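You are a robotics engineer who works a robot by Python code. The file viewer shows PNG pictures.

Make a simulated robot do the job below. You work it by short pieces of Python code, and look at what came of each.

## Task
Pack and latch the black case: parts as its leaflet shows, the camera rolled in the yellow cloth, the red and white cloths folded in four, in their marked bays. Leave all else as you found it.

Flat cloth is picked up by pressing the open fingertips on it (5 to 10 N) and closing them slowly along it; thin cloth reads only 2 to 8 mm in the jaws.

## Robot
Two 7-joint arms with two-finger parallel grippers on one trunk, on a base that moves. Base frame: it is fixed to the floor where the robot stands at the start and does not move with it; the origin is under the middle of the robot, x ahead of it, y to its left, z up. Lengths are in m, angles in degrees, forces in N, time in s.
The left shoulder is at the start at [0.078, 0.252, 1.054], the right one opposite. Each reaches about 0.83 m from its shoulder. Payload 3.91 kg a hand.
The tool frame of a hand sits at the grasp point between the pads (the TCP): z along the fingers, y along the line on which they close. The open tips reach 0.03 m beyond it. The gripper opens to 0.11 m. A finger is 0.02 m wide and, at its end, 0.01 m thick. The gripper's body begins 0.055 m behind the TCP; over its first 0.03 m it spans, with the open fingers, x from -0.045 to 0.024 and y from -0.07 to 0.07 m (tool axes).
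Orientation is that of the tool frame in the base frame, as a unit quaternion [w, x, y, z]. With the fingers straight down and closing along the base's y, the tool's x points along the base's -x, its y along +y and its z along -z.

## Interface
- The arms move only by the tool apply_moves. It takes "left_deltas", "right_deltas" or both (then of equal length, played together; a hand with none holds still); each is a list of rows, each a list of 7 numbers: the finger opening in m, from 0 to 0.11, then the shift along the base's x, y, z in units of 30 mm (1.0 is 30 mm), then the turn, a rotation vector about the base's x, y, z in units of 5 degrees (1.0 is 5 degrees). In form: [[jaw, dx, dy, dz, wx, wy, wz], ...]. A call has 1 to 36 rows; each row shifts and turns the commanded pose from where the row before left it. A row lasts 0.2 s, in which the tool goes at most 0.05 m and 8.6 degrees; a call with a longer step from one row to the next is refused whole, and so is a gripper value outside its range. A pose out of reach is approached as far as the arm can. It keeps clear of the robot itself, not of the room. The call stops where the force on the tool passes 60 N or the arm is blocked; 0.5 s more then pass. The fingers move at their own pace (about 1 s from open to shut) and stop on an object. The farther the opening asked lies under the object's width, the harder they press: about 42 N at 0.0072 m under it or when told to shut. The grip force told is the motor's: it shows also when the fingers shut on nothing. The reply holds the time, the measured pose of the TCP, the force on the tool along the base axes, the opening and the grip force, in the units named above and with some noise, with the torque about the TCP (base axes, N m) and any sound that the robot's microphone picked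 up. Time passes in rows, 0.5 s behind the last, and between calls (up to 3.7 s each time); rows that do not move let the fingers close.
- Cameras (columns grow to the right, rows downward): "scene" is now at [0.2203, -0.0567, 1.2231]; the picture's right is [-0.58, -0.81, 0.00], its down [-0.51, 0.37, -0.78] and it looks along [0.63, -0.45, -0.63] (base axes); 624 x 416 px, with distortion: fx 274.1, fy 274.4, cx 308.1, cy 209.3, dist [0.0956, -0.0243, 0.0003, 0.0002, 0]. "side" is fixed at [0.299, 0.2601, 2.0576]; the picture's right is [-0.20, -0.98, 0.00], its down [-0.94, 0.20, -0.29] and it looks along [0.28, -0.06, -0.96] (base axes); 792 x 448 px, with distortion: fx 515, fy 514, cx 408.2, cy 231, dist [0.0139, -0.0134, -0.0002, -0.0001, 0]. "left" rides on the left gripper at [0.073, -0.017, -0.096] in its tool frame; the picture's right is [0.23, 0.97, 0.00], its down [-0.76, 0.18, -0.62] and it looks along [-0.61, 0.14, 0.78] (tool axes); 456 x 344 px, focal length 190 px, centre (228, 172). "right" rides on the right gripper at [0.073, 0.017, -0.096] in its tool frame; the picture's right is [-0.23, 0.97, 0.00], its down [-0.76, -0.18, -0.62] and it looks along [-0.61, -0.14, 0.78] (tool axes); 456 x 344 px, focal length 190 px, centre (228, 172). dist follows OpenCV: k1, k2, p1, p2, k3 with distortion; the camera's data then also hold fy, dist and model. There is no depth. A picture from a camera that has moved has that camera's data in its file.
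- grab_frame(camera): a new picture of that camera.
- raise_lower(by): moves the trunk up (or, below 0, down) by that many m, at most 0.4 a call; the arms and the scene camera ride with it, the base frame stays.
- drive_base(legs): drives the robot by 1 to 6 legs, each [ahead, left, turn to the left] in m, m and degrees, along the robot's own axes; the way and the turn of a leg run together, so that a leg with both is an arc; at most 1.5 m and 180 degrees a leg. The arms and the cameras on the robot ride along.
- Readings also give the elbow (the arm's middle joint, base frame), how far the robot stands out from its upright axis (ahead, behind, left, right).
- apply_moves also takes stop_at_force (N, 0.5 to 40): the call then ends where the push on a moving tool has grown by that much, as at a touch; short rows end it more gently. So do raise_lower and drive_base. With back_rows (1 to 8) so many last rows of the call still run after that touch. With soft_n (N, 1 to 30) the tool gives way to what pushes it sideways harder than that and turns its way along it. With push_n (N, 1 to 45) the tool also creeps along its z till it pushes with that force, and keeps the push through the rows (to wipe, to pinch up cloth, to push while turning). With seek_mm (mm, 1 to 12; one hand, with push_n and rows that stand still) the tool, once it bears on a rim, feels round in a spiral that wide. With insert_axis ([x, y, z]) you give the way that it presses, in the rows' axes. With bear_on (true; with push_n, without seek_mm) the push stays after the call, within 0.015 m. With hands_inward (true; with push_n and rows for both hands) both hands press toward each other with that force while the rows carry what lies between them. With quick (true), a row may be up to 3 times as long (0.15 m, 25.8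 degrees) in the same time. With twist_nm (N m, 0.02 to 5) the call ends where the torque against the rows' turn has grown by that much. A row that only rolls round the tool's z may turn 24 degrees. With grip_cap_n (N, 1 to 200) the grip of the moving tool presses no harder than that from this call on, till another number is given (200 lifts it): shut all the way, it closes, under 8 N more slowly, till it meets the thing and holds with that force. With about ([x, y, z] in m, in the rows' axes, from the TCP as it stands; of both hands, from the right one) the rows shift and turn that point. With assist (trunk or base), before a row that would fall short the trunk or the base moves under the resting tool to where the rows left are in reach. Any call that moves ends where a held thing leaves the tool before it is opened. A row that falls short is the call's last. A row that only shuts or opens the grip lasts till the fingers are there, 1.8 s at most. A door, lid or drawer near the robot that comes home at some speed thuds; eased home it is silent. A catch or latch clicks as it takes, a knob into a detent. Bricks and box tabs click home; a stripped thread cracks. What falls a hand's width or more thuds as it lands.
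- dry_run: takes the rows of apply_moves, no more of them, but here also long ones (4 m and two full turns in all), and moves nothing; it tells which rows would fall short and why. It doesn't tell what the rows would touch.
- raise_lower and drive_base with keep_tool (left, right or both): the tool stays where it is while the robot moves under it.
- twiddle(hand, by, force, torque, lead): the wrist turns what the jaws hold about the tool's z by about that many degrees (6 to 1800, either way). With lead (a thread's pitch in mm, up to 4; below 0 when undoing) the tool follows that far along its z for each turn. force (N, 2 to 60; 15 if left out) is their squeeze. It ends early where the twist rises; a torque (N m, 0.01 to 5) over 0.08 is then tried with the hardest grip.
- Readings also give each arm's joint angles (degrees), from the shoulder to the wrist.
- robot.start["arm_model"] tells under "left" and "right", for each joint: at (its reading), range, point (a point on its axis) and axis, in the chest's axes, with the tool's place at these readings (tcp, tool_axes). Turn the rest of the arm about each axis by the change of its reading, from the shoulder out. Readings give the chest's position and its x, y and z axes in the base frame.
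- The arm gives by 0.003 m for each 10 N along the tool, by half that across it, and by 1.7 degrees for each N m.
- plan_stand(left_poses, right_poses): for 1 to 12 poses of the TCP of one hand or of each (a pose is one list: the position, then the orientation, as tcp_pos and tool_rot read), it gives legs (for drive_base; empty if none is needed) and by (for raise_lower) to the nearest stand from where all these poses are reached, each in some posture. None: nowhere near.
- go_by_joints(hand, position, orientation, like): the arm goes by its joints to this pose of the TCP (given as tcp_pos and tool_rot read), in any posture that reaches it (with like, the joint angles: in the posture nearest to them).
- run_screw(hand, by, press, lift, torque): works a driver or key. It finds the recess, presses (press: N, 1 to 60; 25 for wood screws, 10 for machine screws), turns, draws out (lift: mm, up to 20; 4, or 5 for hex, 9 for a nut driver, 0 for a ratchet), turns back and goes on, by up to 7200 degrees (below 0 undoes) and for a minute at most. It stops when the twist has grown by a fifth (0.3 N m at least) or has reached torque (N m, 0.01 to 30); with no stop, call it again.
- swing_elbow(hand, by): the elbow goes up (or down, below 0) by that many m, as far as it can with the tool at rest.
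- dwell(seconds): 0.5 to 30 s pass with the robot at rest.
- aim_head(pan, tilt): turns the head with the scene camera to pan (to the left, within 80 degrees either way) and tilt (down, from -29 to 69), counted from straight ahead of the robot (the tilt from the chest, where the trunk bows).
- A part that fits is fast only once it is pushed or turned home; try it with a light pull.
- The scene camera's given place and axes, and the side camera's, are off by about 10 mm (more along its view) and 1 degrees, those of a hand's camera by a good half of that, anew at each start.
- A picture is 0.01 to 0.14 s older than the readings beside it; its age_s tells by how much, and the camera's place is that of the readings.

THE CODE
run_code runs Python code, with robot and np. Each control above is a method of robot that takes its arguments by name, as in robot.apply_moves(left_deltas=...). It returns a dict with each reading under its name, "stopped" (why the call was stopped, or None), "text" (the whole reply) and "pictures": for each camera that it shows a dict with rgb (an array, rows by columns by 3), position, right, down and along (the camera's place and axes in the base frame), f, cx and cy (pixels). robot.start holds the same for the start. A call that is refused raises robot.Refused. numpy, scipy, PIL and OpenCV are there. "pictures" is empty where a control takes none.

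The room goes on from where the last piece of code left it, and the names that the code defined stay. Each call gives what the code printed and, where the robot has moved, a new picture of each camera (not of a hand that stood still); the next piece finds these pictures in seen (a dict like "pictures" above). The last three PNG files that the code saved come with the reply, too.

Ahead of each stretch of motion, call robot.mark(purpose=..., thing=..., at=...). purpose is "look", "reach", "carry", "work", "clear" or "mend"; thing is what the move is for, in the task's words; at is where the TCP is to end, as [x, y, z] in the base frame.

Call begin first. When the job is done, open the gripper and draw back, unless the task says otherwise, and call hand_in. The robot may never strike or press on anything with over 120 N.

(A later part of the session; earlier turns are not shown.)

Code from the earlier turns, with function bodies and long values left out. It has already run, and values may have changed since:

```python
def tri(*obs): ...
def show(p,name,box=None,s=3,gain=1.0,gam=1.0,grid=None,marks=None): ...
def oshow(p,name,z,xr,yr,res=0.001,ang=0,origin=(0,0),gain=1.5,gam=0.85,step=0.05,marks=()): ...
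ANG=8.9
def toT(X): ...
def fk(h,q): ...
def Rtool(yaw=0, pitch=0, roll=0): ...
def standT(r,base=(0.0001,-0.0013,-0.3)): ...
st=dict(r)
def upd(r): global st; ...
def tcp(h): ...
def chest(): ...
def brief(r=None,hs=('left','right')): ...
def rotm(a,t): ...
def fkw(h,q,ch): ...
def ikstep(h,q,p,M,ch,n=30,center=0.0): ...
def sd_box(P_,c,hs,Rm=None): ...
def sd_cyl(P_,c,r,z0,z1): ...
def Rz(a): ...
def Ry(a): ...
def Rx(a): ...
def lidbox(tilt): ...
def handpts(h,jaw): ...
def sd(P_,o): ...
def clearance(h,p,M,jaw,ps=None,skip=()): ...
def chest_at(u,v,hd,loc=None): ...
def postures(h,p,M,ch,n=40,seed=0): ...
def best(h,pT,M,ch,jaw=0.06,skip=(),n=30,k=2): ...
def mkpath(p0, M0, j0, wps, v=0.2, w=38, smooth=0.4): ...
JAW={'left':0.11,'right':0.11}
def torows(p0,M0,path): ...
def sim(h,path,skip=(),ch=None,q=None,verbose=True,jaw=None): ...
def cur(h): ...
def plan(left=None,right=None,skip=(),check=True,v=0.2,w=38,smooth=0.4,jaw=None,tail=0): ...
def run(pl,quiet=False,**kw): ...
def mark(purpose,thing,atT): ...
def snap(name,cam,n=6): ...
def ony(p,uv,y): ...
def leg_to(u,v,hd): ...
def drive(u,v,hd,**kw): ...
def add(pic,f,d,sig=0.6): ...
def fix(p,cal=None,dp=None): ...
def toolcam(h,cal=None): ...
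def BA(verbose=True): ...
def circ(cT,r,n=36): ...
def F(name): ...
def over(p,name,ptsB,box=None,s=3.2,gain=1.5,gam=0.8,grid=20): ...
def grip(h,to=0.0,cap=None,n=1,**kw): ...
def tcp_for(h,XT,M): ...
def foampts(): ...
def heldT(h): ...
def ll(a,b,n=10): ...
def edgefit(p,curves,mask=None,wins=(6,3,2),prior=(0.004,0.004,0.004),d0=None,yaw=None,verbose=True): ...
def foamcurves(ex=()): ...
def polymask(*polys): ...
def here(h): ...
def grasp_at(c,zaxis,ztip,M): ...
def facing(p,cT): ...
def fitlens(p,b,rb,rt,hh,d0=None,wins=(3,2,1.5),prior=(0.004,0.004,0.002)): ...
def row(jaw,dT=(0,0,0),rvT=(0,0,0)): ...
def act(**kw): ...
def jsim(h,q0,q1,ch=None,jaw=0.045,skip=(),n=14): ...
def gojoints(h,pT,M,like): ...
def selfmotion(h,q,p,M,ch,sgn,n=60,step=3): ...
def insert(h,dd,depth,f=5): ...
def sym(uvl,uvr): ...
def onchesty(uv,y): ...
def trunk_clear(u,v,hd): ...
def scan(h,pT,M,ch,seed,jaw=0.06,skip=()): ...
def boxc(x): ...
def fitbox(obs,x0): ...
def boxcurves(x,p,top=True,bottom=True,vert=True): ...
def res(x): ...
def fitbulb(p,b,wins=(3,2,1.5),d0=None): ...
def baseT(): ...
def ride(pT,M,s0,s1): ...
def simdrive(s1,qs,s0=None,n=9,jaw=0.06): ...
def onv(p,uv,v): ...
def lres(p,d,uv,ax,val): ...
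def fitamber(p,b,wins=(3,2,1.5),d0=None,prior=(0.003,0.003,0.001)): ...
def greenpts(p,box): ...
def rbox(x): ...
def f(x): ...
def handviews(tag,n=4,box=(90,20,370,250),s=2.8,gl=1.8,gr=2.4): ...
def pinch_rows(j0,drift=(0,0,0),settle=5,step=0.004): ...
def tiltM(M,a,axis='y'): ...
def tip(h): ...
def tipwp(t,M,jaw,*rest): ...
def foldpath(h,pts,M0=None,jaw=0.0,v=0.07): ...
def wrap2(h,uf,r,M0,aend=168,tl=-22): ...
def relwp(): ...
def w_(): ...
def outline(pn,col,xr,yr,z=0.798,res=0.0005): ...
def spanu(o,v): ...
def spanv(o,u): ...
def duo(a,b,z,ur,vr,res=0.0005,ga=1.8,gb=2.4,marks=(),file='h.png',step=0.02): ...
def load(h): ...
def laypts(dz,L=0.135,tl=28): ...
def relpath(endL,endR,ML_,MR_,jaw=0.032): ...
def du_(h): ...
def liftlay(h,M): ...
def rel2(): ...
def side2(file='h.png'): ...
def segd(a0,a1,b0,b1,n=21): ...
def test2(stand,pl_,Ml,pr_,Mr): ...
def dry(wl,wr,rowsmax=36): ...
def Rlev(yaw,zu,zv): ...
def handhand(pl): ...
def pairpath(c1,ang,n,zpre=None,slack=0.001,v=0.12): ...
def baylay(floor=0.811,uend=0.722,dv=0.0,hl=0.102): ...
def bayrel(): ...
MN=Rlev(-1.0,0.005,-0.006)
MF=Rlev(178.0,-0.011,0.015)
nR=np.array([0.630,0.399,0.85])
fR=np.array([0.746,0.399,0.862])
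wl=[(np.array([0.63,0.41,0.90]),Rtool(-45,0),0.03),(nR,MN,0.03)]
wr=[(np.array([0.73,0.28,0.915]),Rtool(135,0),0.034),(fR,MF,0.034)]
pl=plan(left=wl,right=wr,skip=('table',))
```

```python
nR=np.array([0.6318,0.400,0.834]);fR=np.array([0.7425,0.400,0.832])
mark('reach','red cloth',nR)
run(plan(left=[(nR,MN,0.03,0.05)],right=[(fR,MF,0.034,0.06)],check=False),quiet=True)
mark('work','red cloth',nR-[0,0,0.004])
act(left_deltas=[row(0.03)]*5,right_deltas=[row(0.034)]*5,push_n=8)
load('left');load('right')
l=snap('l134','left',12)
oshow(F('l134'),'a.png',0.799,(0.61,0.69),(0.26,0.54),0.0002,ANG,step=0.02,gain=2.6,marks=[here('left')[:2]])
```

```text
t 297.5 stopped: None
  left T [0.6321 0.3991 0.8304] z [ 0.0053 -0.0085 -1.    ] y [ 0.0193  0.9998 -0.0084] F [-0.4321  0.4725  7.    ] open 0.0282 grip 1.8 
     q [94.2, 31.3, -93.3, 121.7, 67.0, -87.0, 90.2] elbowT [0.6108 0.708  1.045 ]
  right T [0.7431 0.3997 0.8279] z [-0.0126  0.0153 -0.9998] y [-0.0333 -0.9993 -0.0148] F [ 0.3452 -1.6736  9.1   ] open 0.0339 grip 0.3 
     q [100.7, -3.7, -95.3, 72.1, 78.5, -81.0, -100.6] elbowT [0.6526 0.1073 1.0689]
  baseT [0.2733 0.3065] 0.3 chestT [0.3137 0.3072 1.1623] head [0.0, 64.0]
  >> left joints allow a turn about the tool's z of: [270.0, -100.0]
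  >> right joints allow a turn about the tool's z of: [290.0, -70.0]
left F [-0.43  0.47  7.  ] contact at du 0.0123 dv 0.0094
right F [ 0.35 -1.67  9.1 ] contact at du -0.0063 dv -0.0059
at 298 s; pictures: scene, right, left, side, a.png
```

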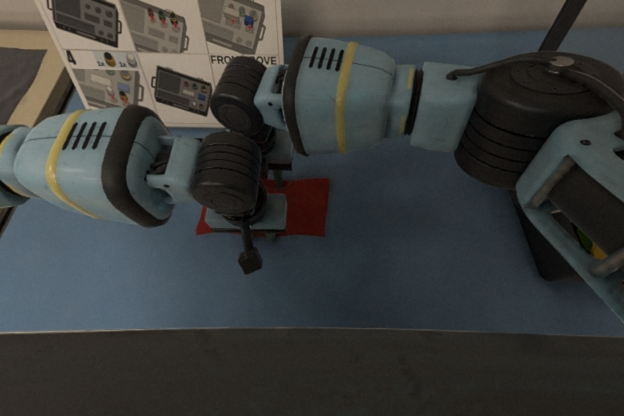

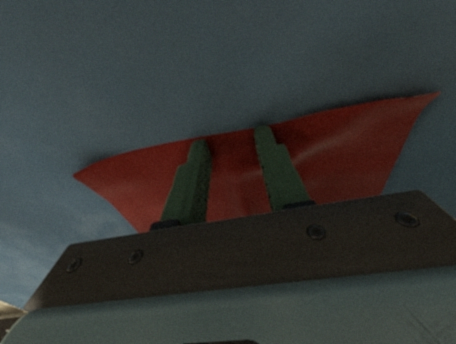

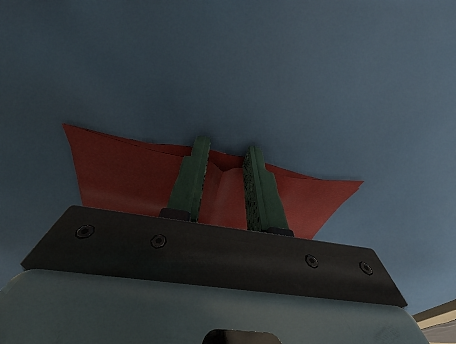

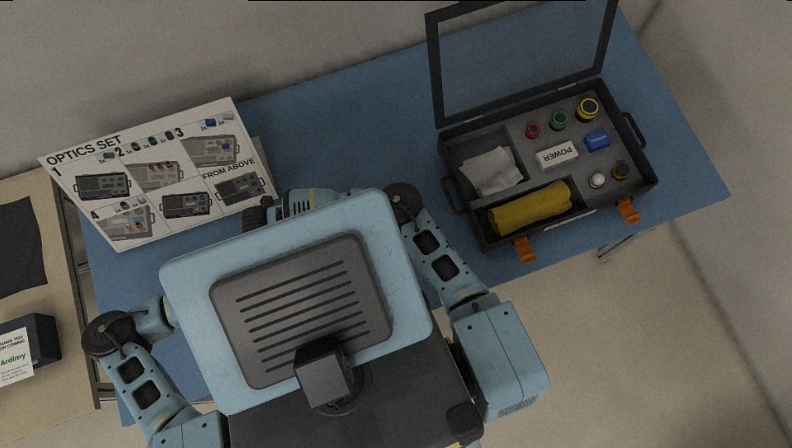

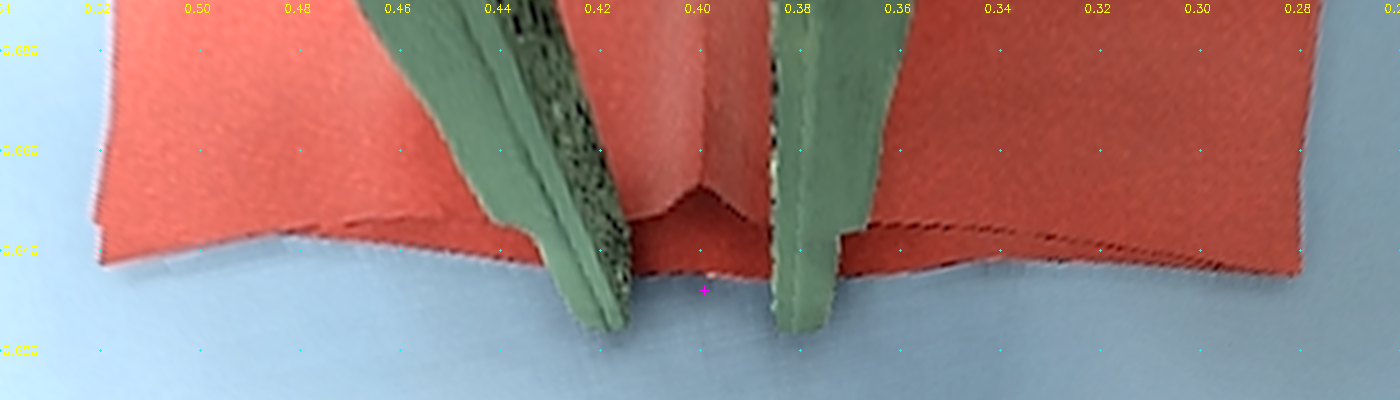

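```python
rl=pinch_rows(0.028,settle=2);rl[0]=row(0.028,(-0.001,0,0),(0.2,0,0));rr=pinch_rows(0.034,settle=1)
while len(rl)<len(rr):rl.append(row(0.0))
while len(rr)<len(rl):rr.append(row(0.0))
act(left_deltas=rl,right_deltas=rr,push_n=8,grip_cap_n=25)
l=snap('l135','left',12)
oshow(F('l135'),'a.png',0.799,(0.61,0.69),(0.26,0.54),0.0002,ANG,step=0.02,gain=2.6,marks=[here('left')[:2]])
r_=snap('r135','right',10);show(r_,'b.png',(60,70,440,220),3.6,gain=2.6,gam=0.85)
```

```text
t 301.2 stopped: None
  left T [0.6314 0.3982 0.8304] z [ 0.0113 -0.009  -0.9999] y [ 0.0153  0.9998 -0.0088] F [ 0.7749 -0.2226  8.5   ] open 0.0019 grip 23.1 
     q [94.0, 31.2, -93.3, 121.9, 66.5, -87.2, 90.7] elbowT [0.6108 0.7071 1.0439]
  right T [0.7427 0.3994 0.8279] z [-0.0126  0.0153 -0.9998] y [-0.0333 -0.9993 -0.0148] F [-0.3678 -1.0558  8.6   ] open 0.0051 grip 25.9 
     q [100.7, -3.6, -95.3, 72.3, 78.3, -81.0, -100.5] elbowT [0.6526 0.1073 1.0689]
  baseT [0.2733 0.3065] 0.3 chestT [0.3137 0.307  1.1623] head [0.0, 64.0]
  >> left joints allow a turn about the tool's z of: [270.0, -100.0]
  >> right joints allow a turn about the tool's z of: [290.0, -70.0]
at 301 s; pictures: scene, right, left, side, a.png, b.png
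```

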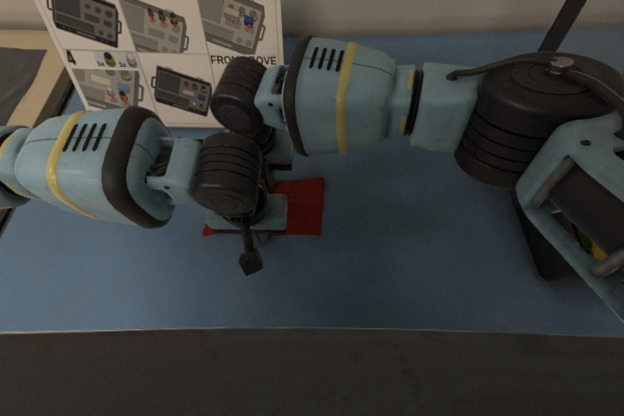

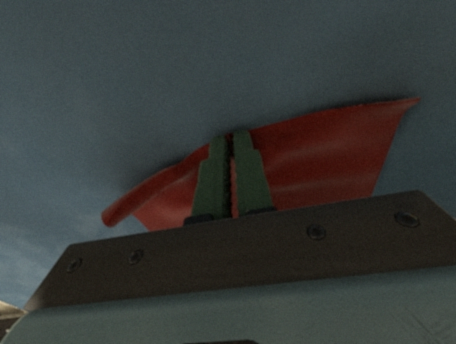

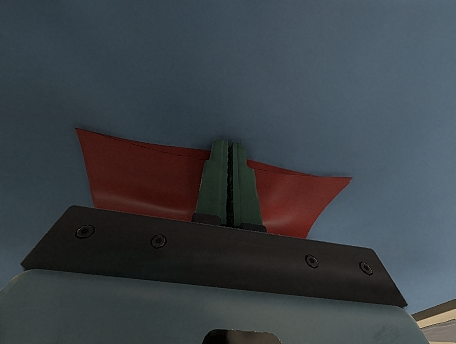

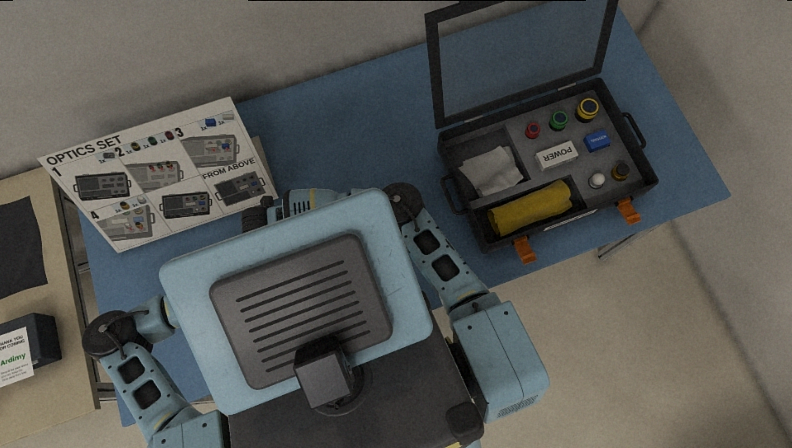

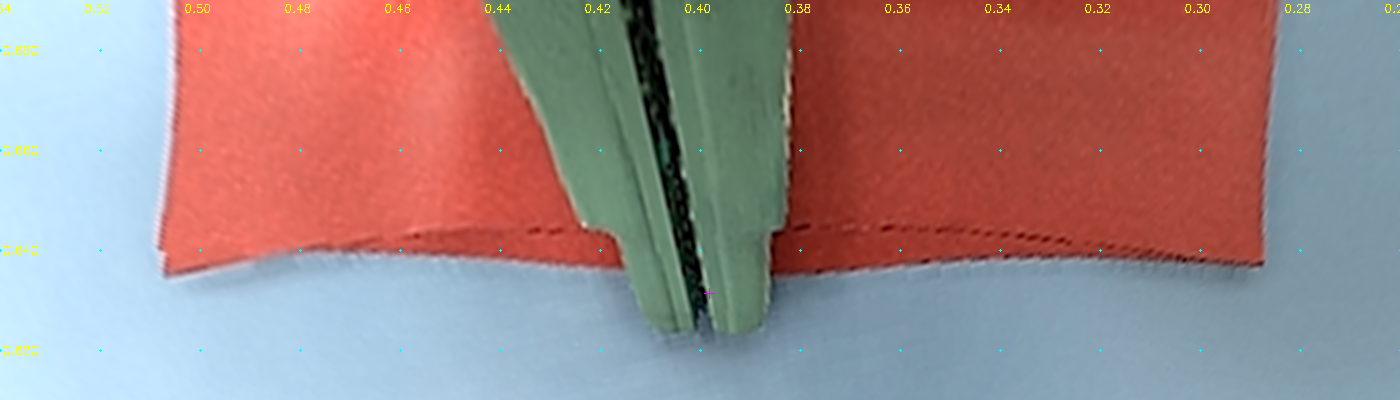

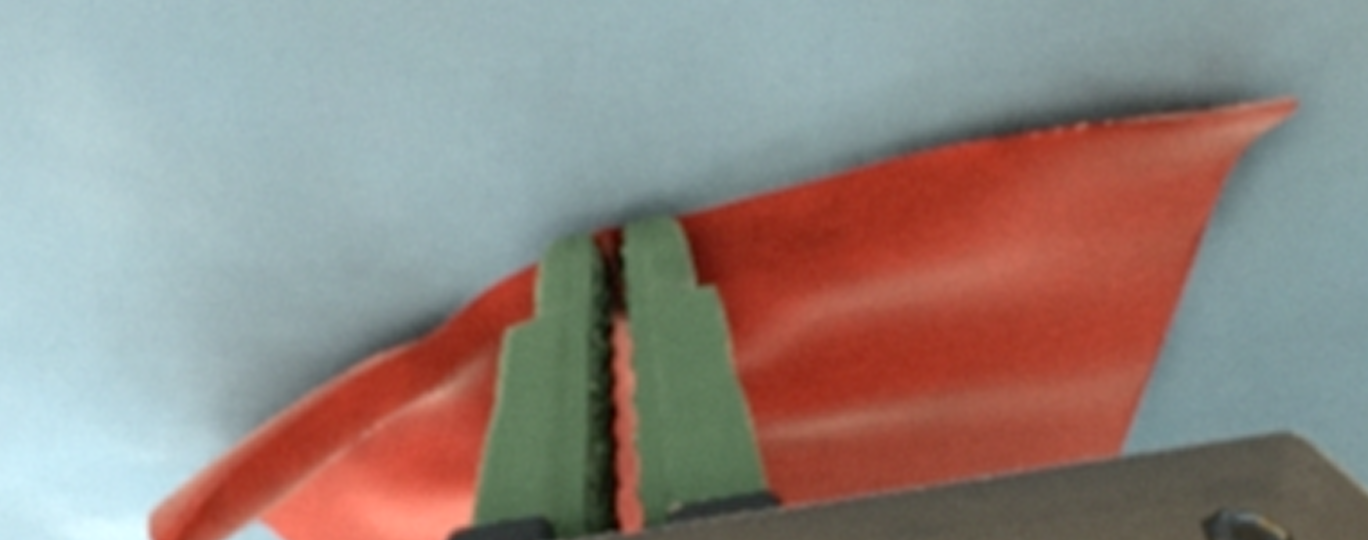

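```python
JAW['left']=JAW['right']=0.0
def liftturn(c1,ang,n=10):
    L,Rr=here('left'),here('right');c0=(L+Rr)/2;d=(Rr-L)/2;d[2]=0;s0=2*np.linalg.norm(d);e=d/np.linalg.norm(d)
    Ml,Mr=tcp('left')[1],tcp('right')[1];dz=np.array([0,0,(L[2]-Rr[2])/2])
    wl,wr=[],[]
    for h_,sl,v in((0.03,0.002,0.05),(0.138,0.004,0.08)):
        wl.append((c0+dz+[0,0,h_]-e*(s0-sl)/2,Ml,0.0,v));wr.append((c0-dz+[0,0,h_]+e*(s0-sl)/2,Mr,0.0,v))
    cA=c0+[0,0,0.138]
    for s in np.arange(1,n+1)/n:
        Q=Rz(ang*s);c=cA+(np.array(c1)-cA)*s;T=abs(ang)/n/30;hs=(s0-0.004-0.0055*s)/2;o=np.array([0.002*s,0,0])
        wl.append((c+dz+o-Q@e*hs,Q@Ml,0.0,9,T));wr.append((c-dz-o+Q@e*hs,Q@Mr,0.0,9,T))
    return wl,wr
b=baseT();d=here('right')-here('left');a0=np.degrees(np.arctan2(d[1],d[0]));print(a0)
wl,wr=liftturn([b[0]+0.467,b[1],1.07],-90-a0)
print(wl[-1][0],wr[-1][0])
pl=plan(left=wl,right=wr,skip=('table',));print(handhand(pl))
```

```text
0.6130863230764648
[0.7423 0.3574 1.0713] [0.7383 0.2556 1.0688]
left rows 28 ikerr 0.0000 margin 17 q [125.  21. -84.  97. 101. -98. -14.] elbow [0.65 0.65 1.21] 
   clear [(0.171, 'tab2', 'upper', 0), (0.226, 'leaf', 'hand', 0), (0.249, 'leaf', 'finger', 5), (0.36, 'hL', 'hand', 0), (0.396, 'wL', 'hand', 0)]
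right rows 28 ikerr 0.0000 margin 19 q [127.  22. -87.  99. 102. -94.  -9.] elbow [ 0.65 -0.04  1.22] 
   clear [(0.1, 'leaf', 'hand', 0), (0.19, 'hL', 'upper', 0), (0.193, 'leaf', 'finger', 13), (0.196, 'wL', 'upper', 0), (0.203, 'wF', 'upper', 0)]
dry: every row is in reach
-0.0048
at 301 s; pictures: scene, side
```

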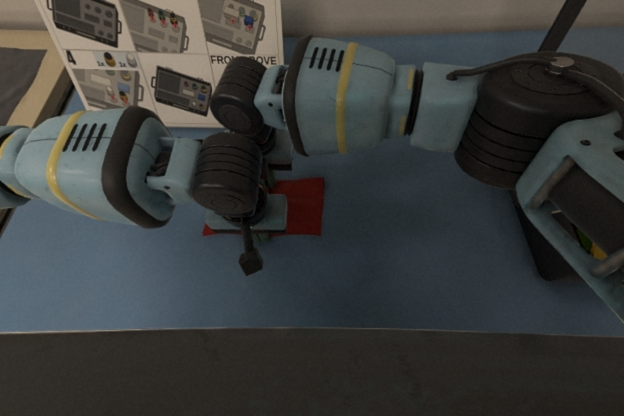

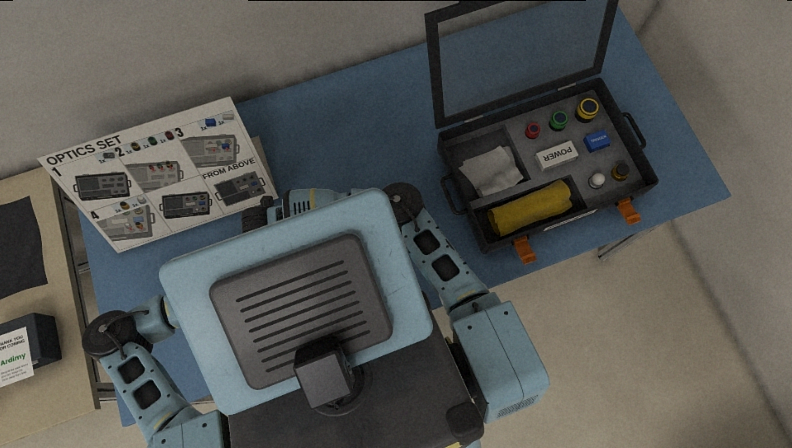

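```python
mark('work','red cloth',wl[-1][0])
run(pl)
p=snap('s136','scene',6)
handviews('136',box=(110,40,350,240),s=3.6,gl=1.9,gr=2.5)
show(p,'a.png',(240,50,400,185),6,gain=2.2,gam=0.85,grid=10)
```

```text
t 307.2 stopped: None
  left T [0.7418 0.3585 1.0666] z [-0.0056  0.0005 -1.    ] y [ 0.9997 -0.0237 -0.0056] F [-0.6606  0.3059 -0.4   ] open 0.0018 grip 23.1 
     q [121.7, 20.1, -80.6, 97.2, 98.0, -100.8, -13.1] elbowT [0.6518 0.6469 1.1951]
  right T [0.7385 0.2563 1.0648] z [ 0.018   0.0096 -0.9998] y [-0.9988  0.045  -0.0176] F [0.  0.  0.2] open 0.0018 grip 23.4 
     q [120.6, 21.1, -79.4, 99.5, 96.4, -100.8, -7.9] elbowT [ 0.6525 -0.0354  1.19  ]
  baseT [0.2732 0.3065] 0.3 chestT [0.3145 0.3077 1.162 ] head [0.0, 64.0]
  >> left joints allow a turn about the tool's z of: [160.0, -150.0]
  >> right joints allow a turn about the tool's z of: [150.0, -160.0]
at 308 s; pictures: scene, right, left, side, h.png, a.png
```

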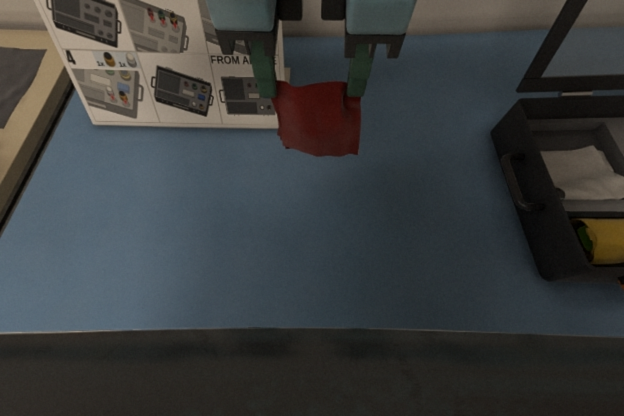

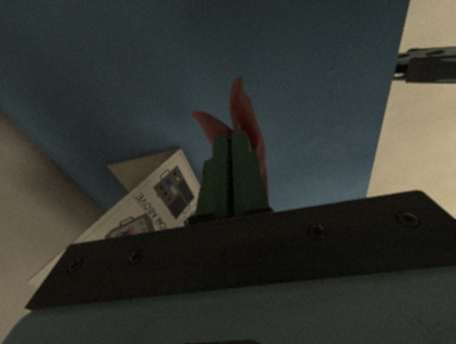

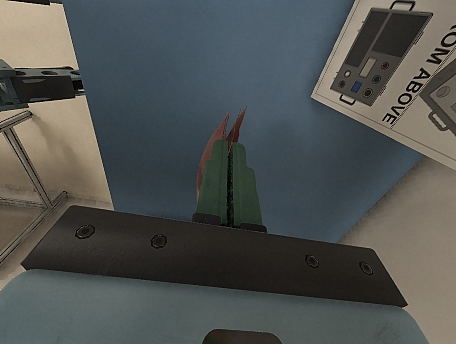

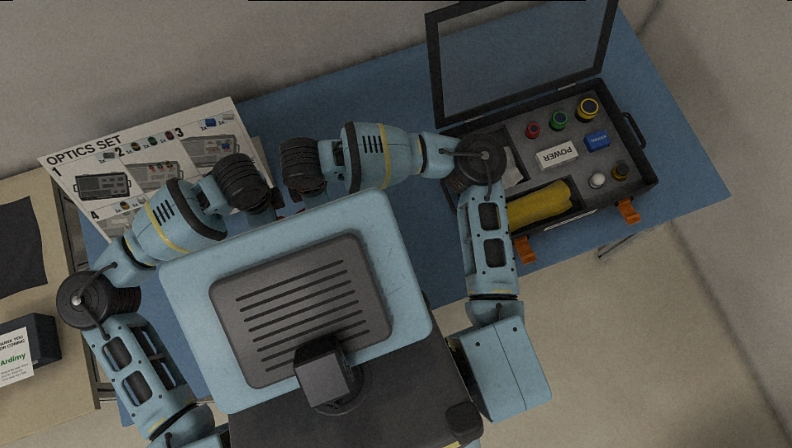

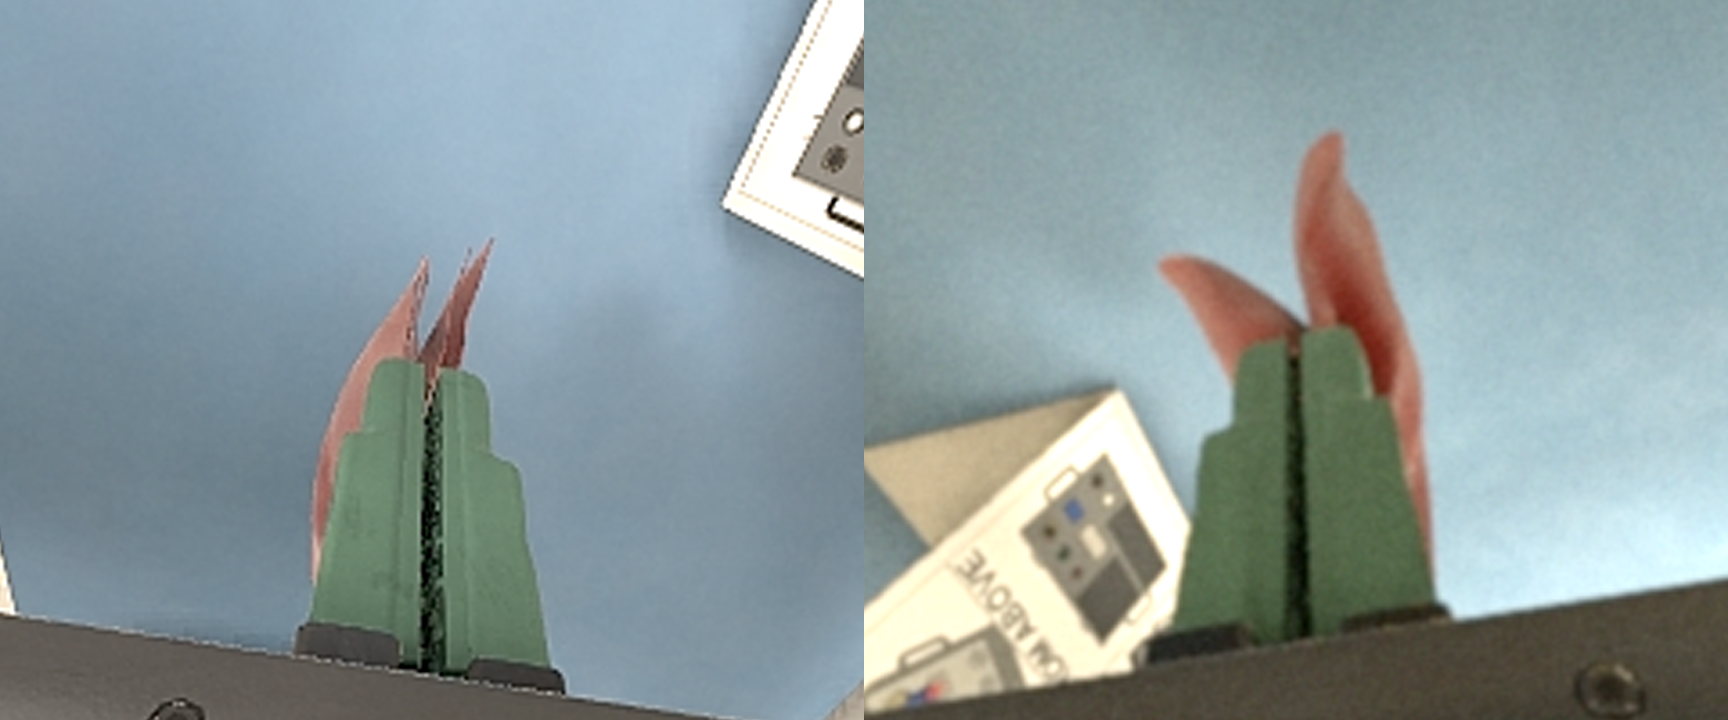

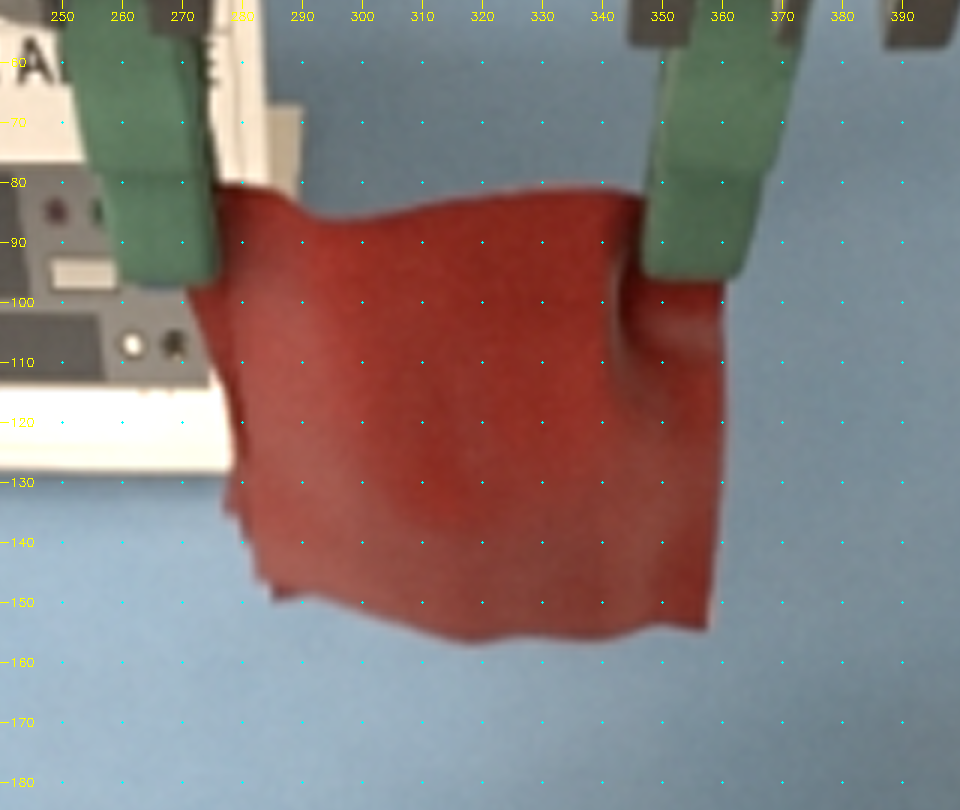

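```python
S,Lc,Rr_=F('s136'),F('l136'),F('r136')
def hv(x,y,left=True): return (110+(x-(0 if left else 864))/3.6,40+y/3.6)
for nm,obs in dict(nearR=((S,(357.5,154.5)),(Rr_,hv(1335,133,False))),nearL=((S,(285,149.5)),(Lc,hv(426,258))),farL=((S,(277,134.5)),(Lc,hv(492,240)))).items():
    X,e=tri(*obs);print(nm,np.round(toT(X)-tip('left')-[0.001,0.002,-0.0015],4),e)
print(tip('left'),tip('right'))
mark('carry','red cloth',[0.80,-0.171,1.067])
drive(0.33,-0.170,0.0)
p=snap('s137','scene',6)
handviews('137',box=(20,0,440,240),s=2.1,gl=1.8,gr=2.4)
print(tip('left'),tip('right'))
```

```text
nearR [-0.02   -0.1239 -0.1018] [0.0012, 0.0012]
nearL [-0.0007 -0.0127 -0.1133] [0.0022, 0.0022]
farL [ 0.0195  0.0009 -0.1025] [0.0011, 0.0011]
[0.7416 0.3585 1.0366] [0.7391 0.2566 1.0348]
leg [0.0555, -0.4767, -0.3]
t 312.8 stopped: None
  left T [ 0.7982 -0.1164  1.0679] z [-0.0044 -0.001  -1.    ] y [ 0.9996 -0.0293 -0.0043] F [-0.3642  0.2595 -0.2   ] open 0.0018 grip 23.1 
     q [121.7, 20.1, -80.4, 97.2, 98.0, -100.9, -13.5] elbowT [0.7079 0.1716 1.196 ]
  right T [ 0.7944 -0.2188  1.0651] z [ 0.018   0.0096 -0.9998] y [-0.999   0.0422 -0.0176] F [-0.2964  0.0464 -0.3   ] open 0.0018 grip 23.1 
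     q [120.7, 21.1, -79.4, 99.6, 96.4, -100.8, -7.9] elbowT [ 0.7095 -0.5107  1.1902]
  baseT [ 0.3276 -0.1692] 0.3 chestT [ 0.3709 -0.1671  1.1622] head [0.0, 64.0]
[ 0.7981 -0.1164  1.0379] [ 0.7949 -0.2186  1.0351]
at 314 s; pictures: scene, right, left, side, h.png
```

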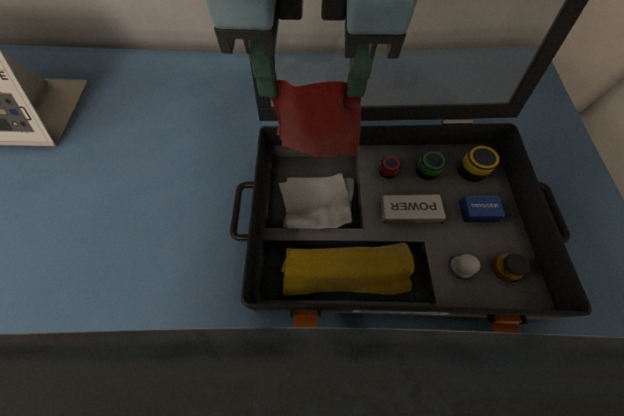

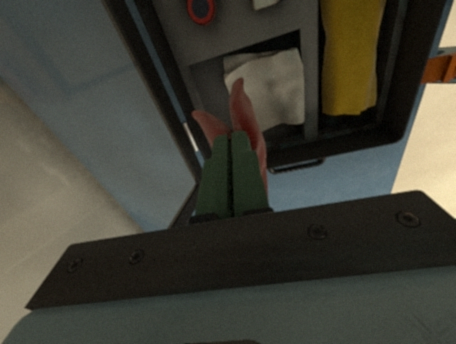

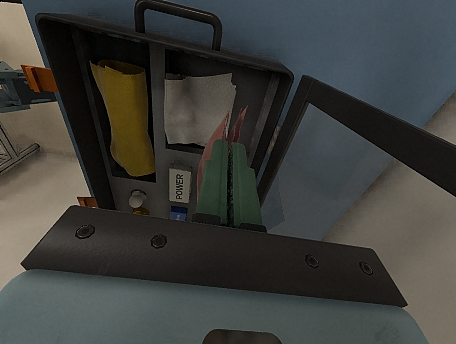

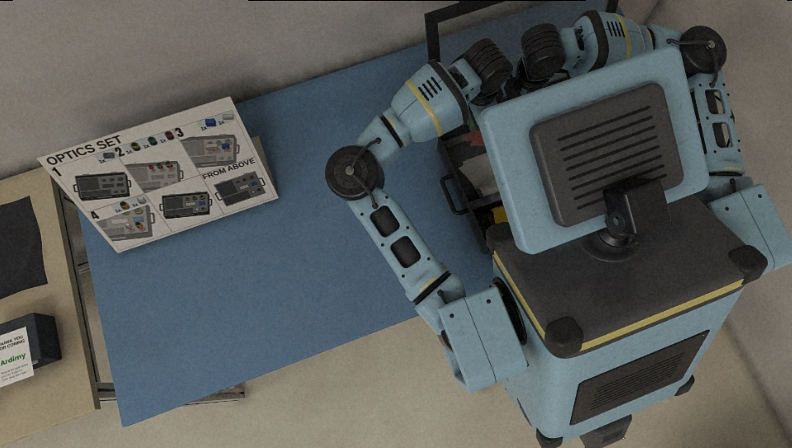

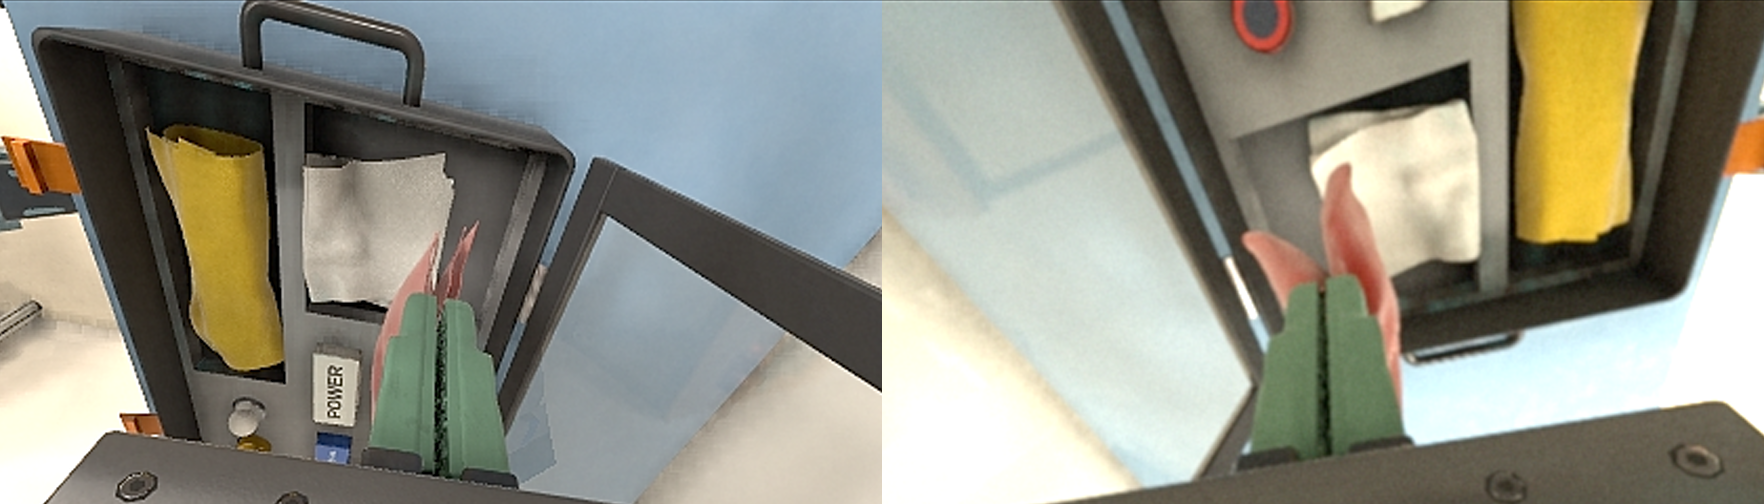

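```python
def baylay2(pts,dv=0.0):
    tl,tr=tip('left'),tip('right');Ml,Mr=cur('left')[1],cur('right')[1];wl,wr=[],[]
    for u,z,a,v in pts:
        wl.append(tipwp([u-0.001,tl[1]+dv,z+0.0015],tiltM(Ml,a),0.0,v));wr.append(tipwp([u-0.005,tr[1]+dv,z-0.001],tiltM(Mr,a),0.0,v))
    return wl,wr
fl=0.811
WL,WR=baylay2([(0.815,fl+0.185,-10,0.10),(0.825,fl+0.15,-17,0.08),(0.856,fl+0.122,-20,0.06),(0.857,fl+0.101,-20,0.04),(0.796,fl+0.101,-20,0.06),(0.768,fl+0.084,-22,0.06),(0.749,fl+0.062,-24,0.06),(0.737,fl+0.038,-26,0.05)],0.003)
pl=plan(left=WL,right=WR,skip=('foam',),jaw=0.003,smooth=0.3)
if 'every row' in robot.dry_run(**pl[0])['text']:
    mark('carry','red cloth',WL[-1][0])
    run(plan(left=WL[:5],right=WR[:5],check=False,smooth=0.3))
    p=snap('s138','scene',6)
    handviews('138',box=(110,20,350,220),s=3.6,gl=1.9,gr=2.5)
    show(p,'a.png',(230,100,400,260),6,gain=1.8,gam=0.85)
```

```text
left rows 26 ikerr 0.0000 margin 16 q [ 109.   22. -105.  128.   50.  -88.   19.] elbow [0.71 0.18 1.11] 
   clear [(0.02, 'wL', 'hand', 25), (0.023, 'lid', 'finger', 10), (0.026, 'wL', 'finger', 20), (0.031, 'hL', 'finger', 23), (0.036, 'wB', 'finger', 11)]
right rows 26 ikerr 0.0000 margin 16 q [ 108.   21. -106.  128.   48.  -89.   25.] elbow [ 0.71 -0.51  1.11] 
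   clear [(0.026, 'lid', 'finger', 10), (0.036, 'wB', 'finger', 11), (0.041, 'cam', 'hand', 25), (0.047, 'table', 'finger', 25), (0.061, 'wF', 'hand', 25)]
dry: every row is in reach
t 317.6 stopped: None
  left T [ 0.7849 -0.114   0.9415] z [ 0.3372  0.0008 -0.9414] y [ 0.941  -0.0305  0.3371] F [-0.1297 -0.1821 -0.4   ] open 0.0018 grip 23.0 
     q [111.6, 24.1, -92.4, 116.5, 65.7, -89.0, 1.2] elbowT [0.7035 0.1935 1.134 ]
  right T [ 0.7805 -0.2165  0.9392] z [ 0.357   0.008  -0.9341] y [-0.9333  0.0432 -0.3564] F [0. 0. 0.] open 0.0018 grip 23.8 
     q [110.4, 23.9, -92.0, 117.8, 63.5, -89.7, 6.9] elbowT [ 0.7051 -0.5265  1.1269]
  baseT [ 0.3275 -0.1694] 0.3 chestT [ 0.3709 -0.1678  1.1626] head [0.0, 64.0]
  >> left joints allow a turn about the tool's z of: [170.0, -150.0]
  >> right joints allow a turn about the tool's z of: [150.0, -170.0]
at 318 s; pictures: scene, right, left, side, h.png, a.png
```

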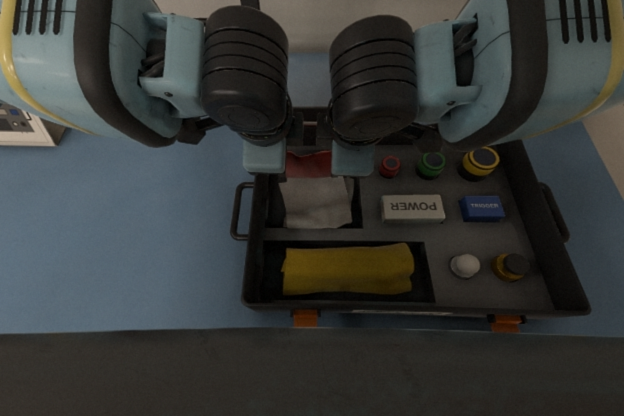

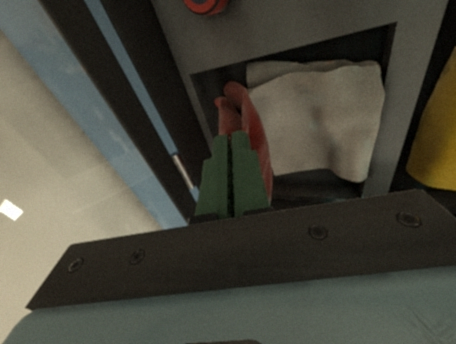

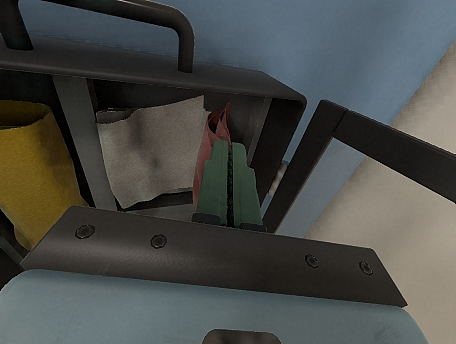

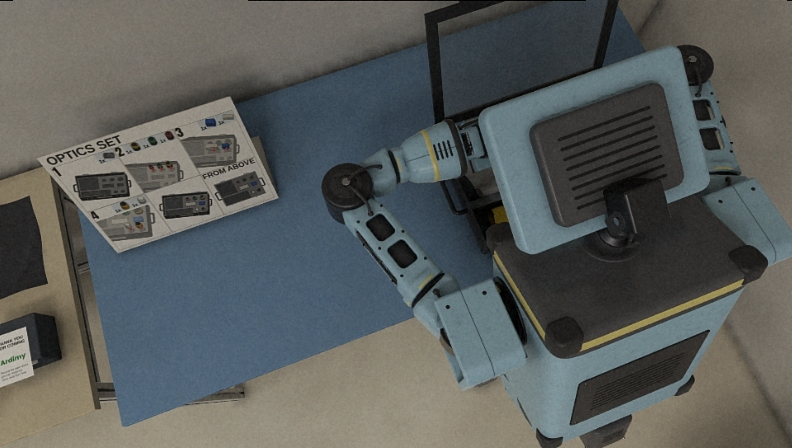

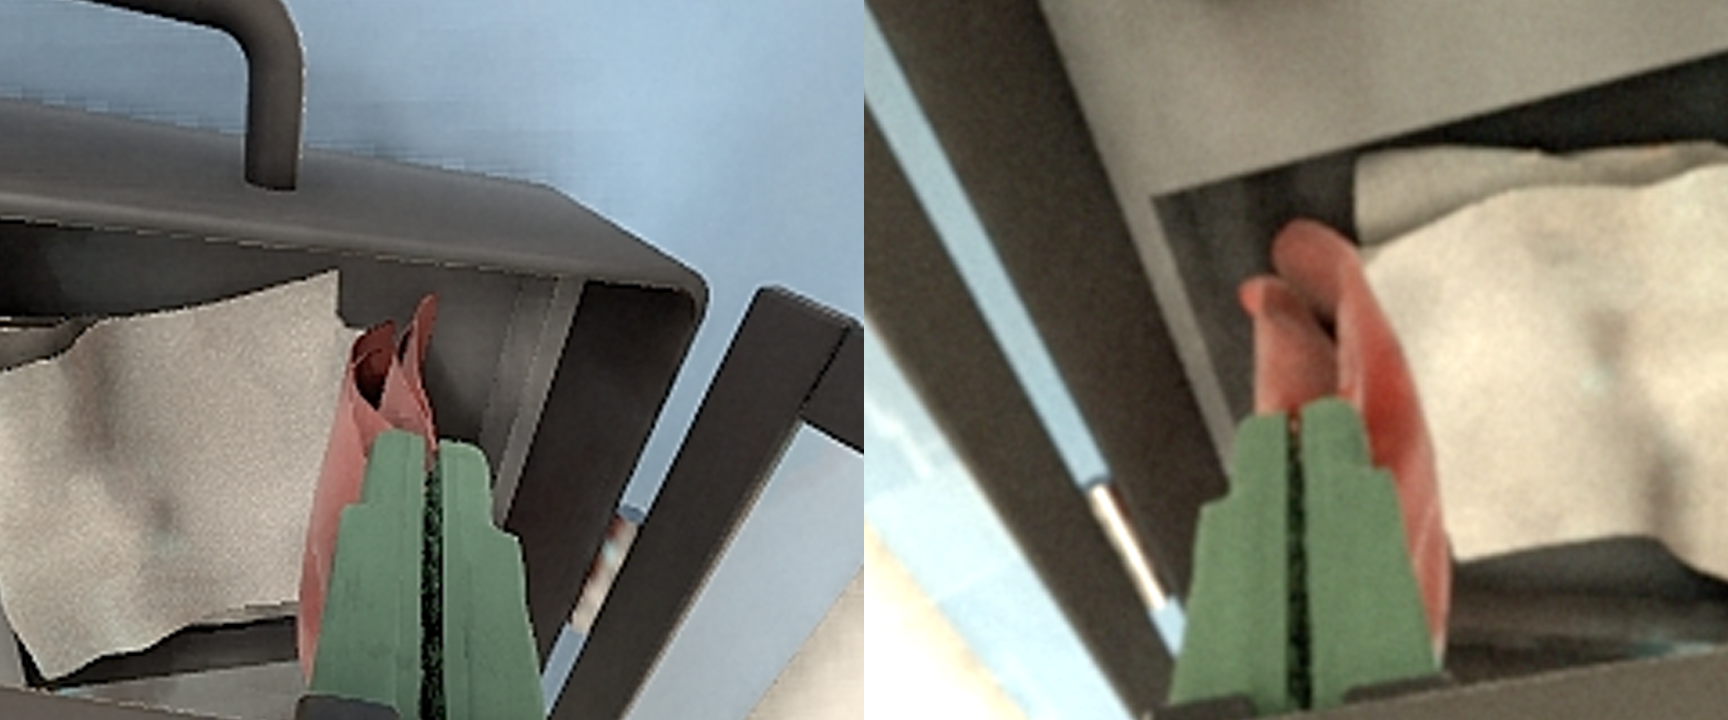

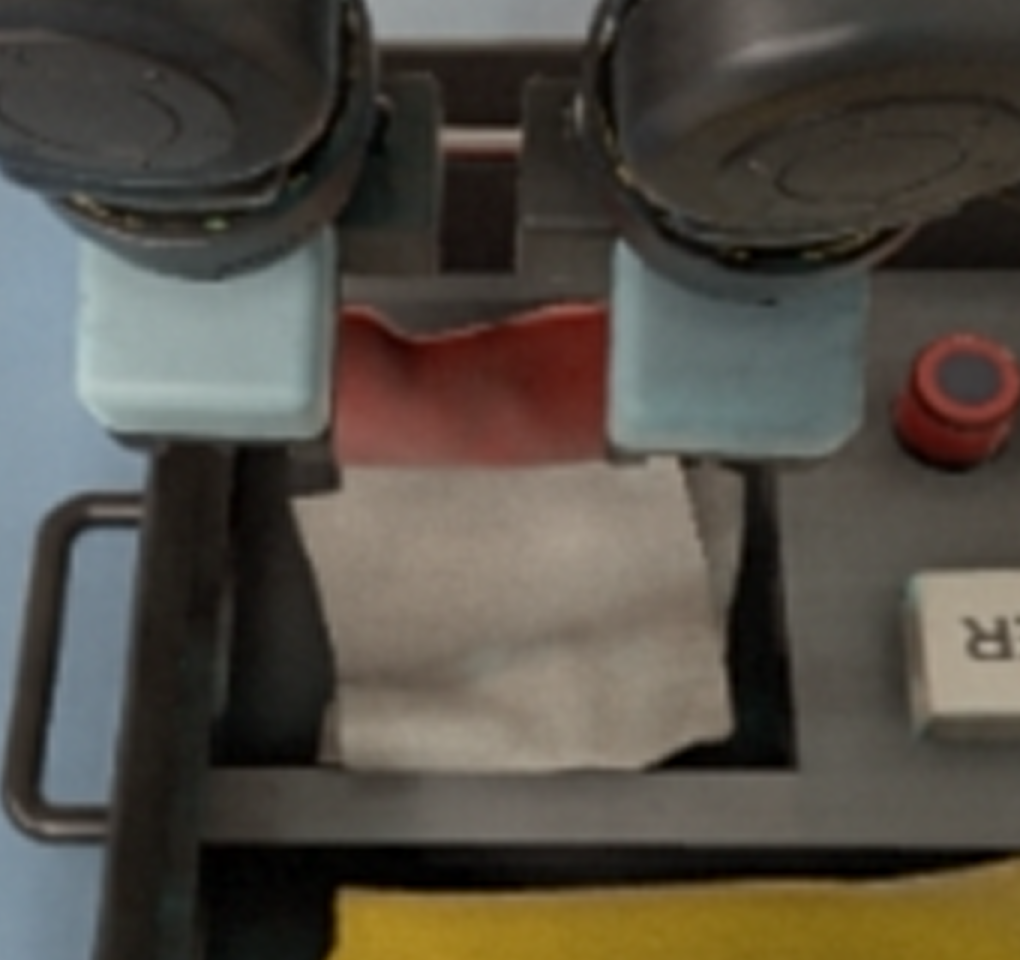

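```python
wl=[(w[0]+[0,0.0015*(i>0),0],)+w[1:] for i,w in enumerate(WL[5:])];wr=[(w[0]+[0,-0.0015*(i>0),0],)+w[1:] for i,w in enumerate(WR[5:])]
run(plan(left=wl,right=wr,check=False,smooth=0.3))
p=snap('s139','scene',6)
handviews('139',box=(110,20,350,220),s=3.6,gl=1.9,gr=2.5)
duo('l139','r139',0.82,(0.64,0.90),(-0.31,-0.05),res=0.0004,file='a.png')
```

```text
t 320.0 stopped: None
  left T [ 0.7236 -0.113   0.8772] z [ 0.4318 -0.0012 -0.902 ] y [ 0.9016 -0.0289  0.4317] F [-0.0155 -0.0988 -0.4   ] open 0.0018 grip 23.6 
     q [105.2, 22.8, -102.1, 127.5, 48.5, -90.8, 16.2] elbowT [0.7002 0.187  1.0942]
  right T [ 0.7188 -0.2181  0.8746] z [ 0.4528  0.0101 -0.8916] y [-0.8911  0.0399 -0.4521] F [-0.1297 -0.1821 -0.3   ] open 0.0018 grip 24.2 
     q [103.6, 22.3, -102.0, 128.4, 45.8, -92.3, 21.4] elbowT [ 0.7012 -0.5187  1.0849]
  baseT [ 0.3275 -0.1694] 0.3 chestT [ 0.3709 -0.1678  1.1628] head [0.0, 64.0]
  >> left joints allow a turn about the tool's z of: [170.0, -190.0]
  >> right joints allow a turn about the tool's z of: [150.0, -230.0]
at 320 s; pictures: scene, right, left, side, h.png, a.png
```

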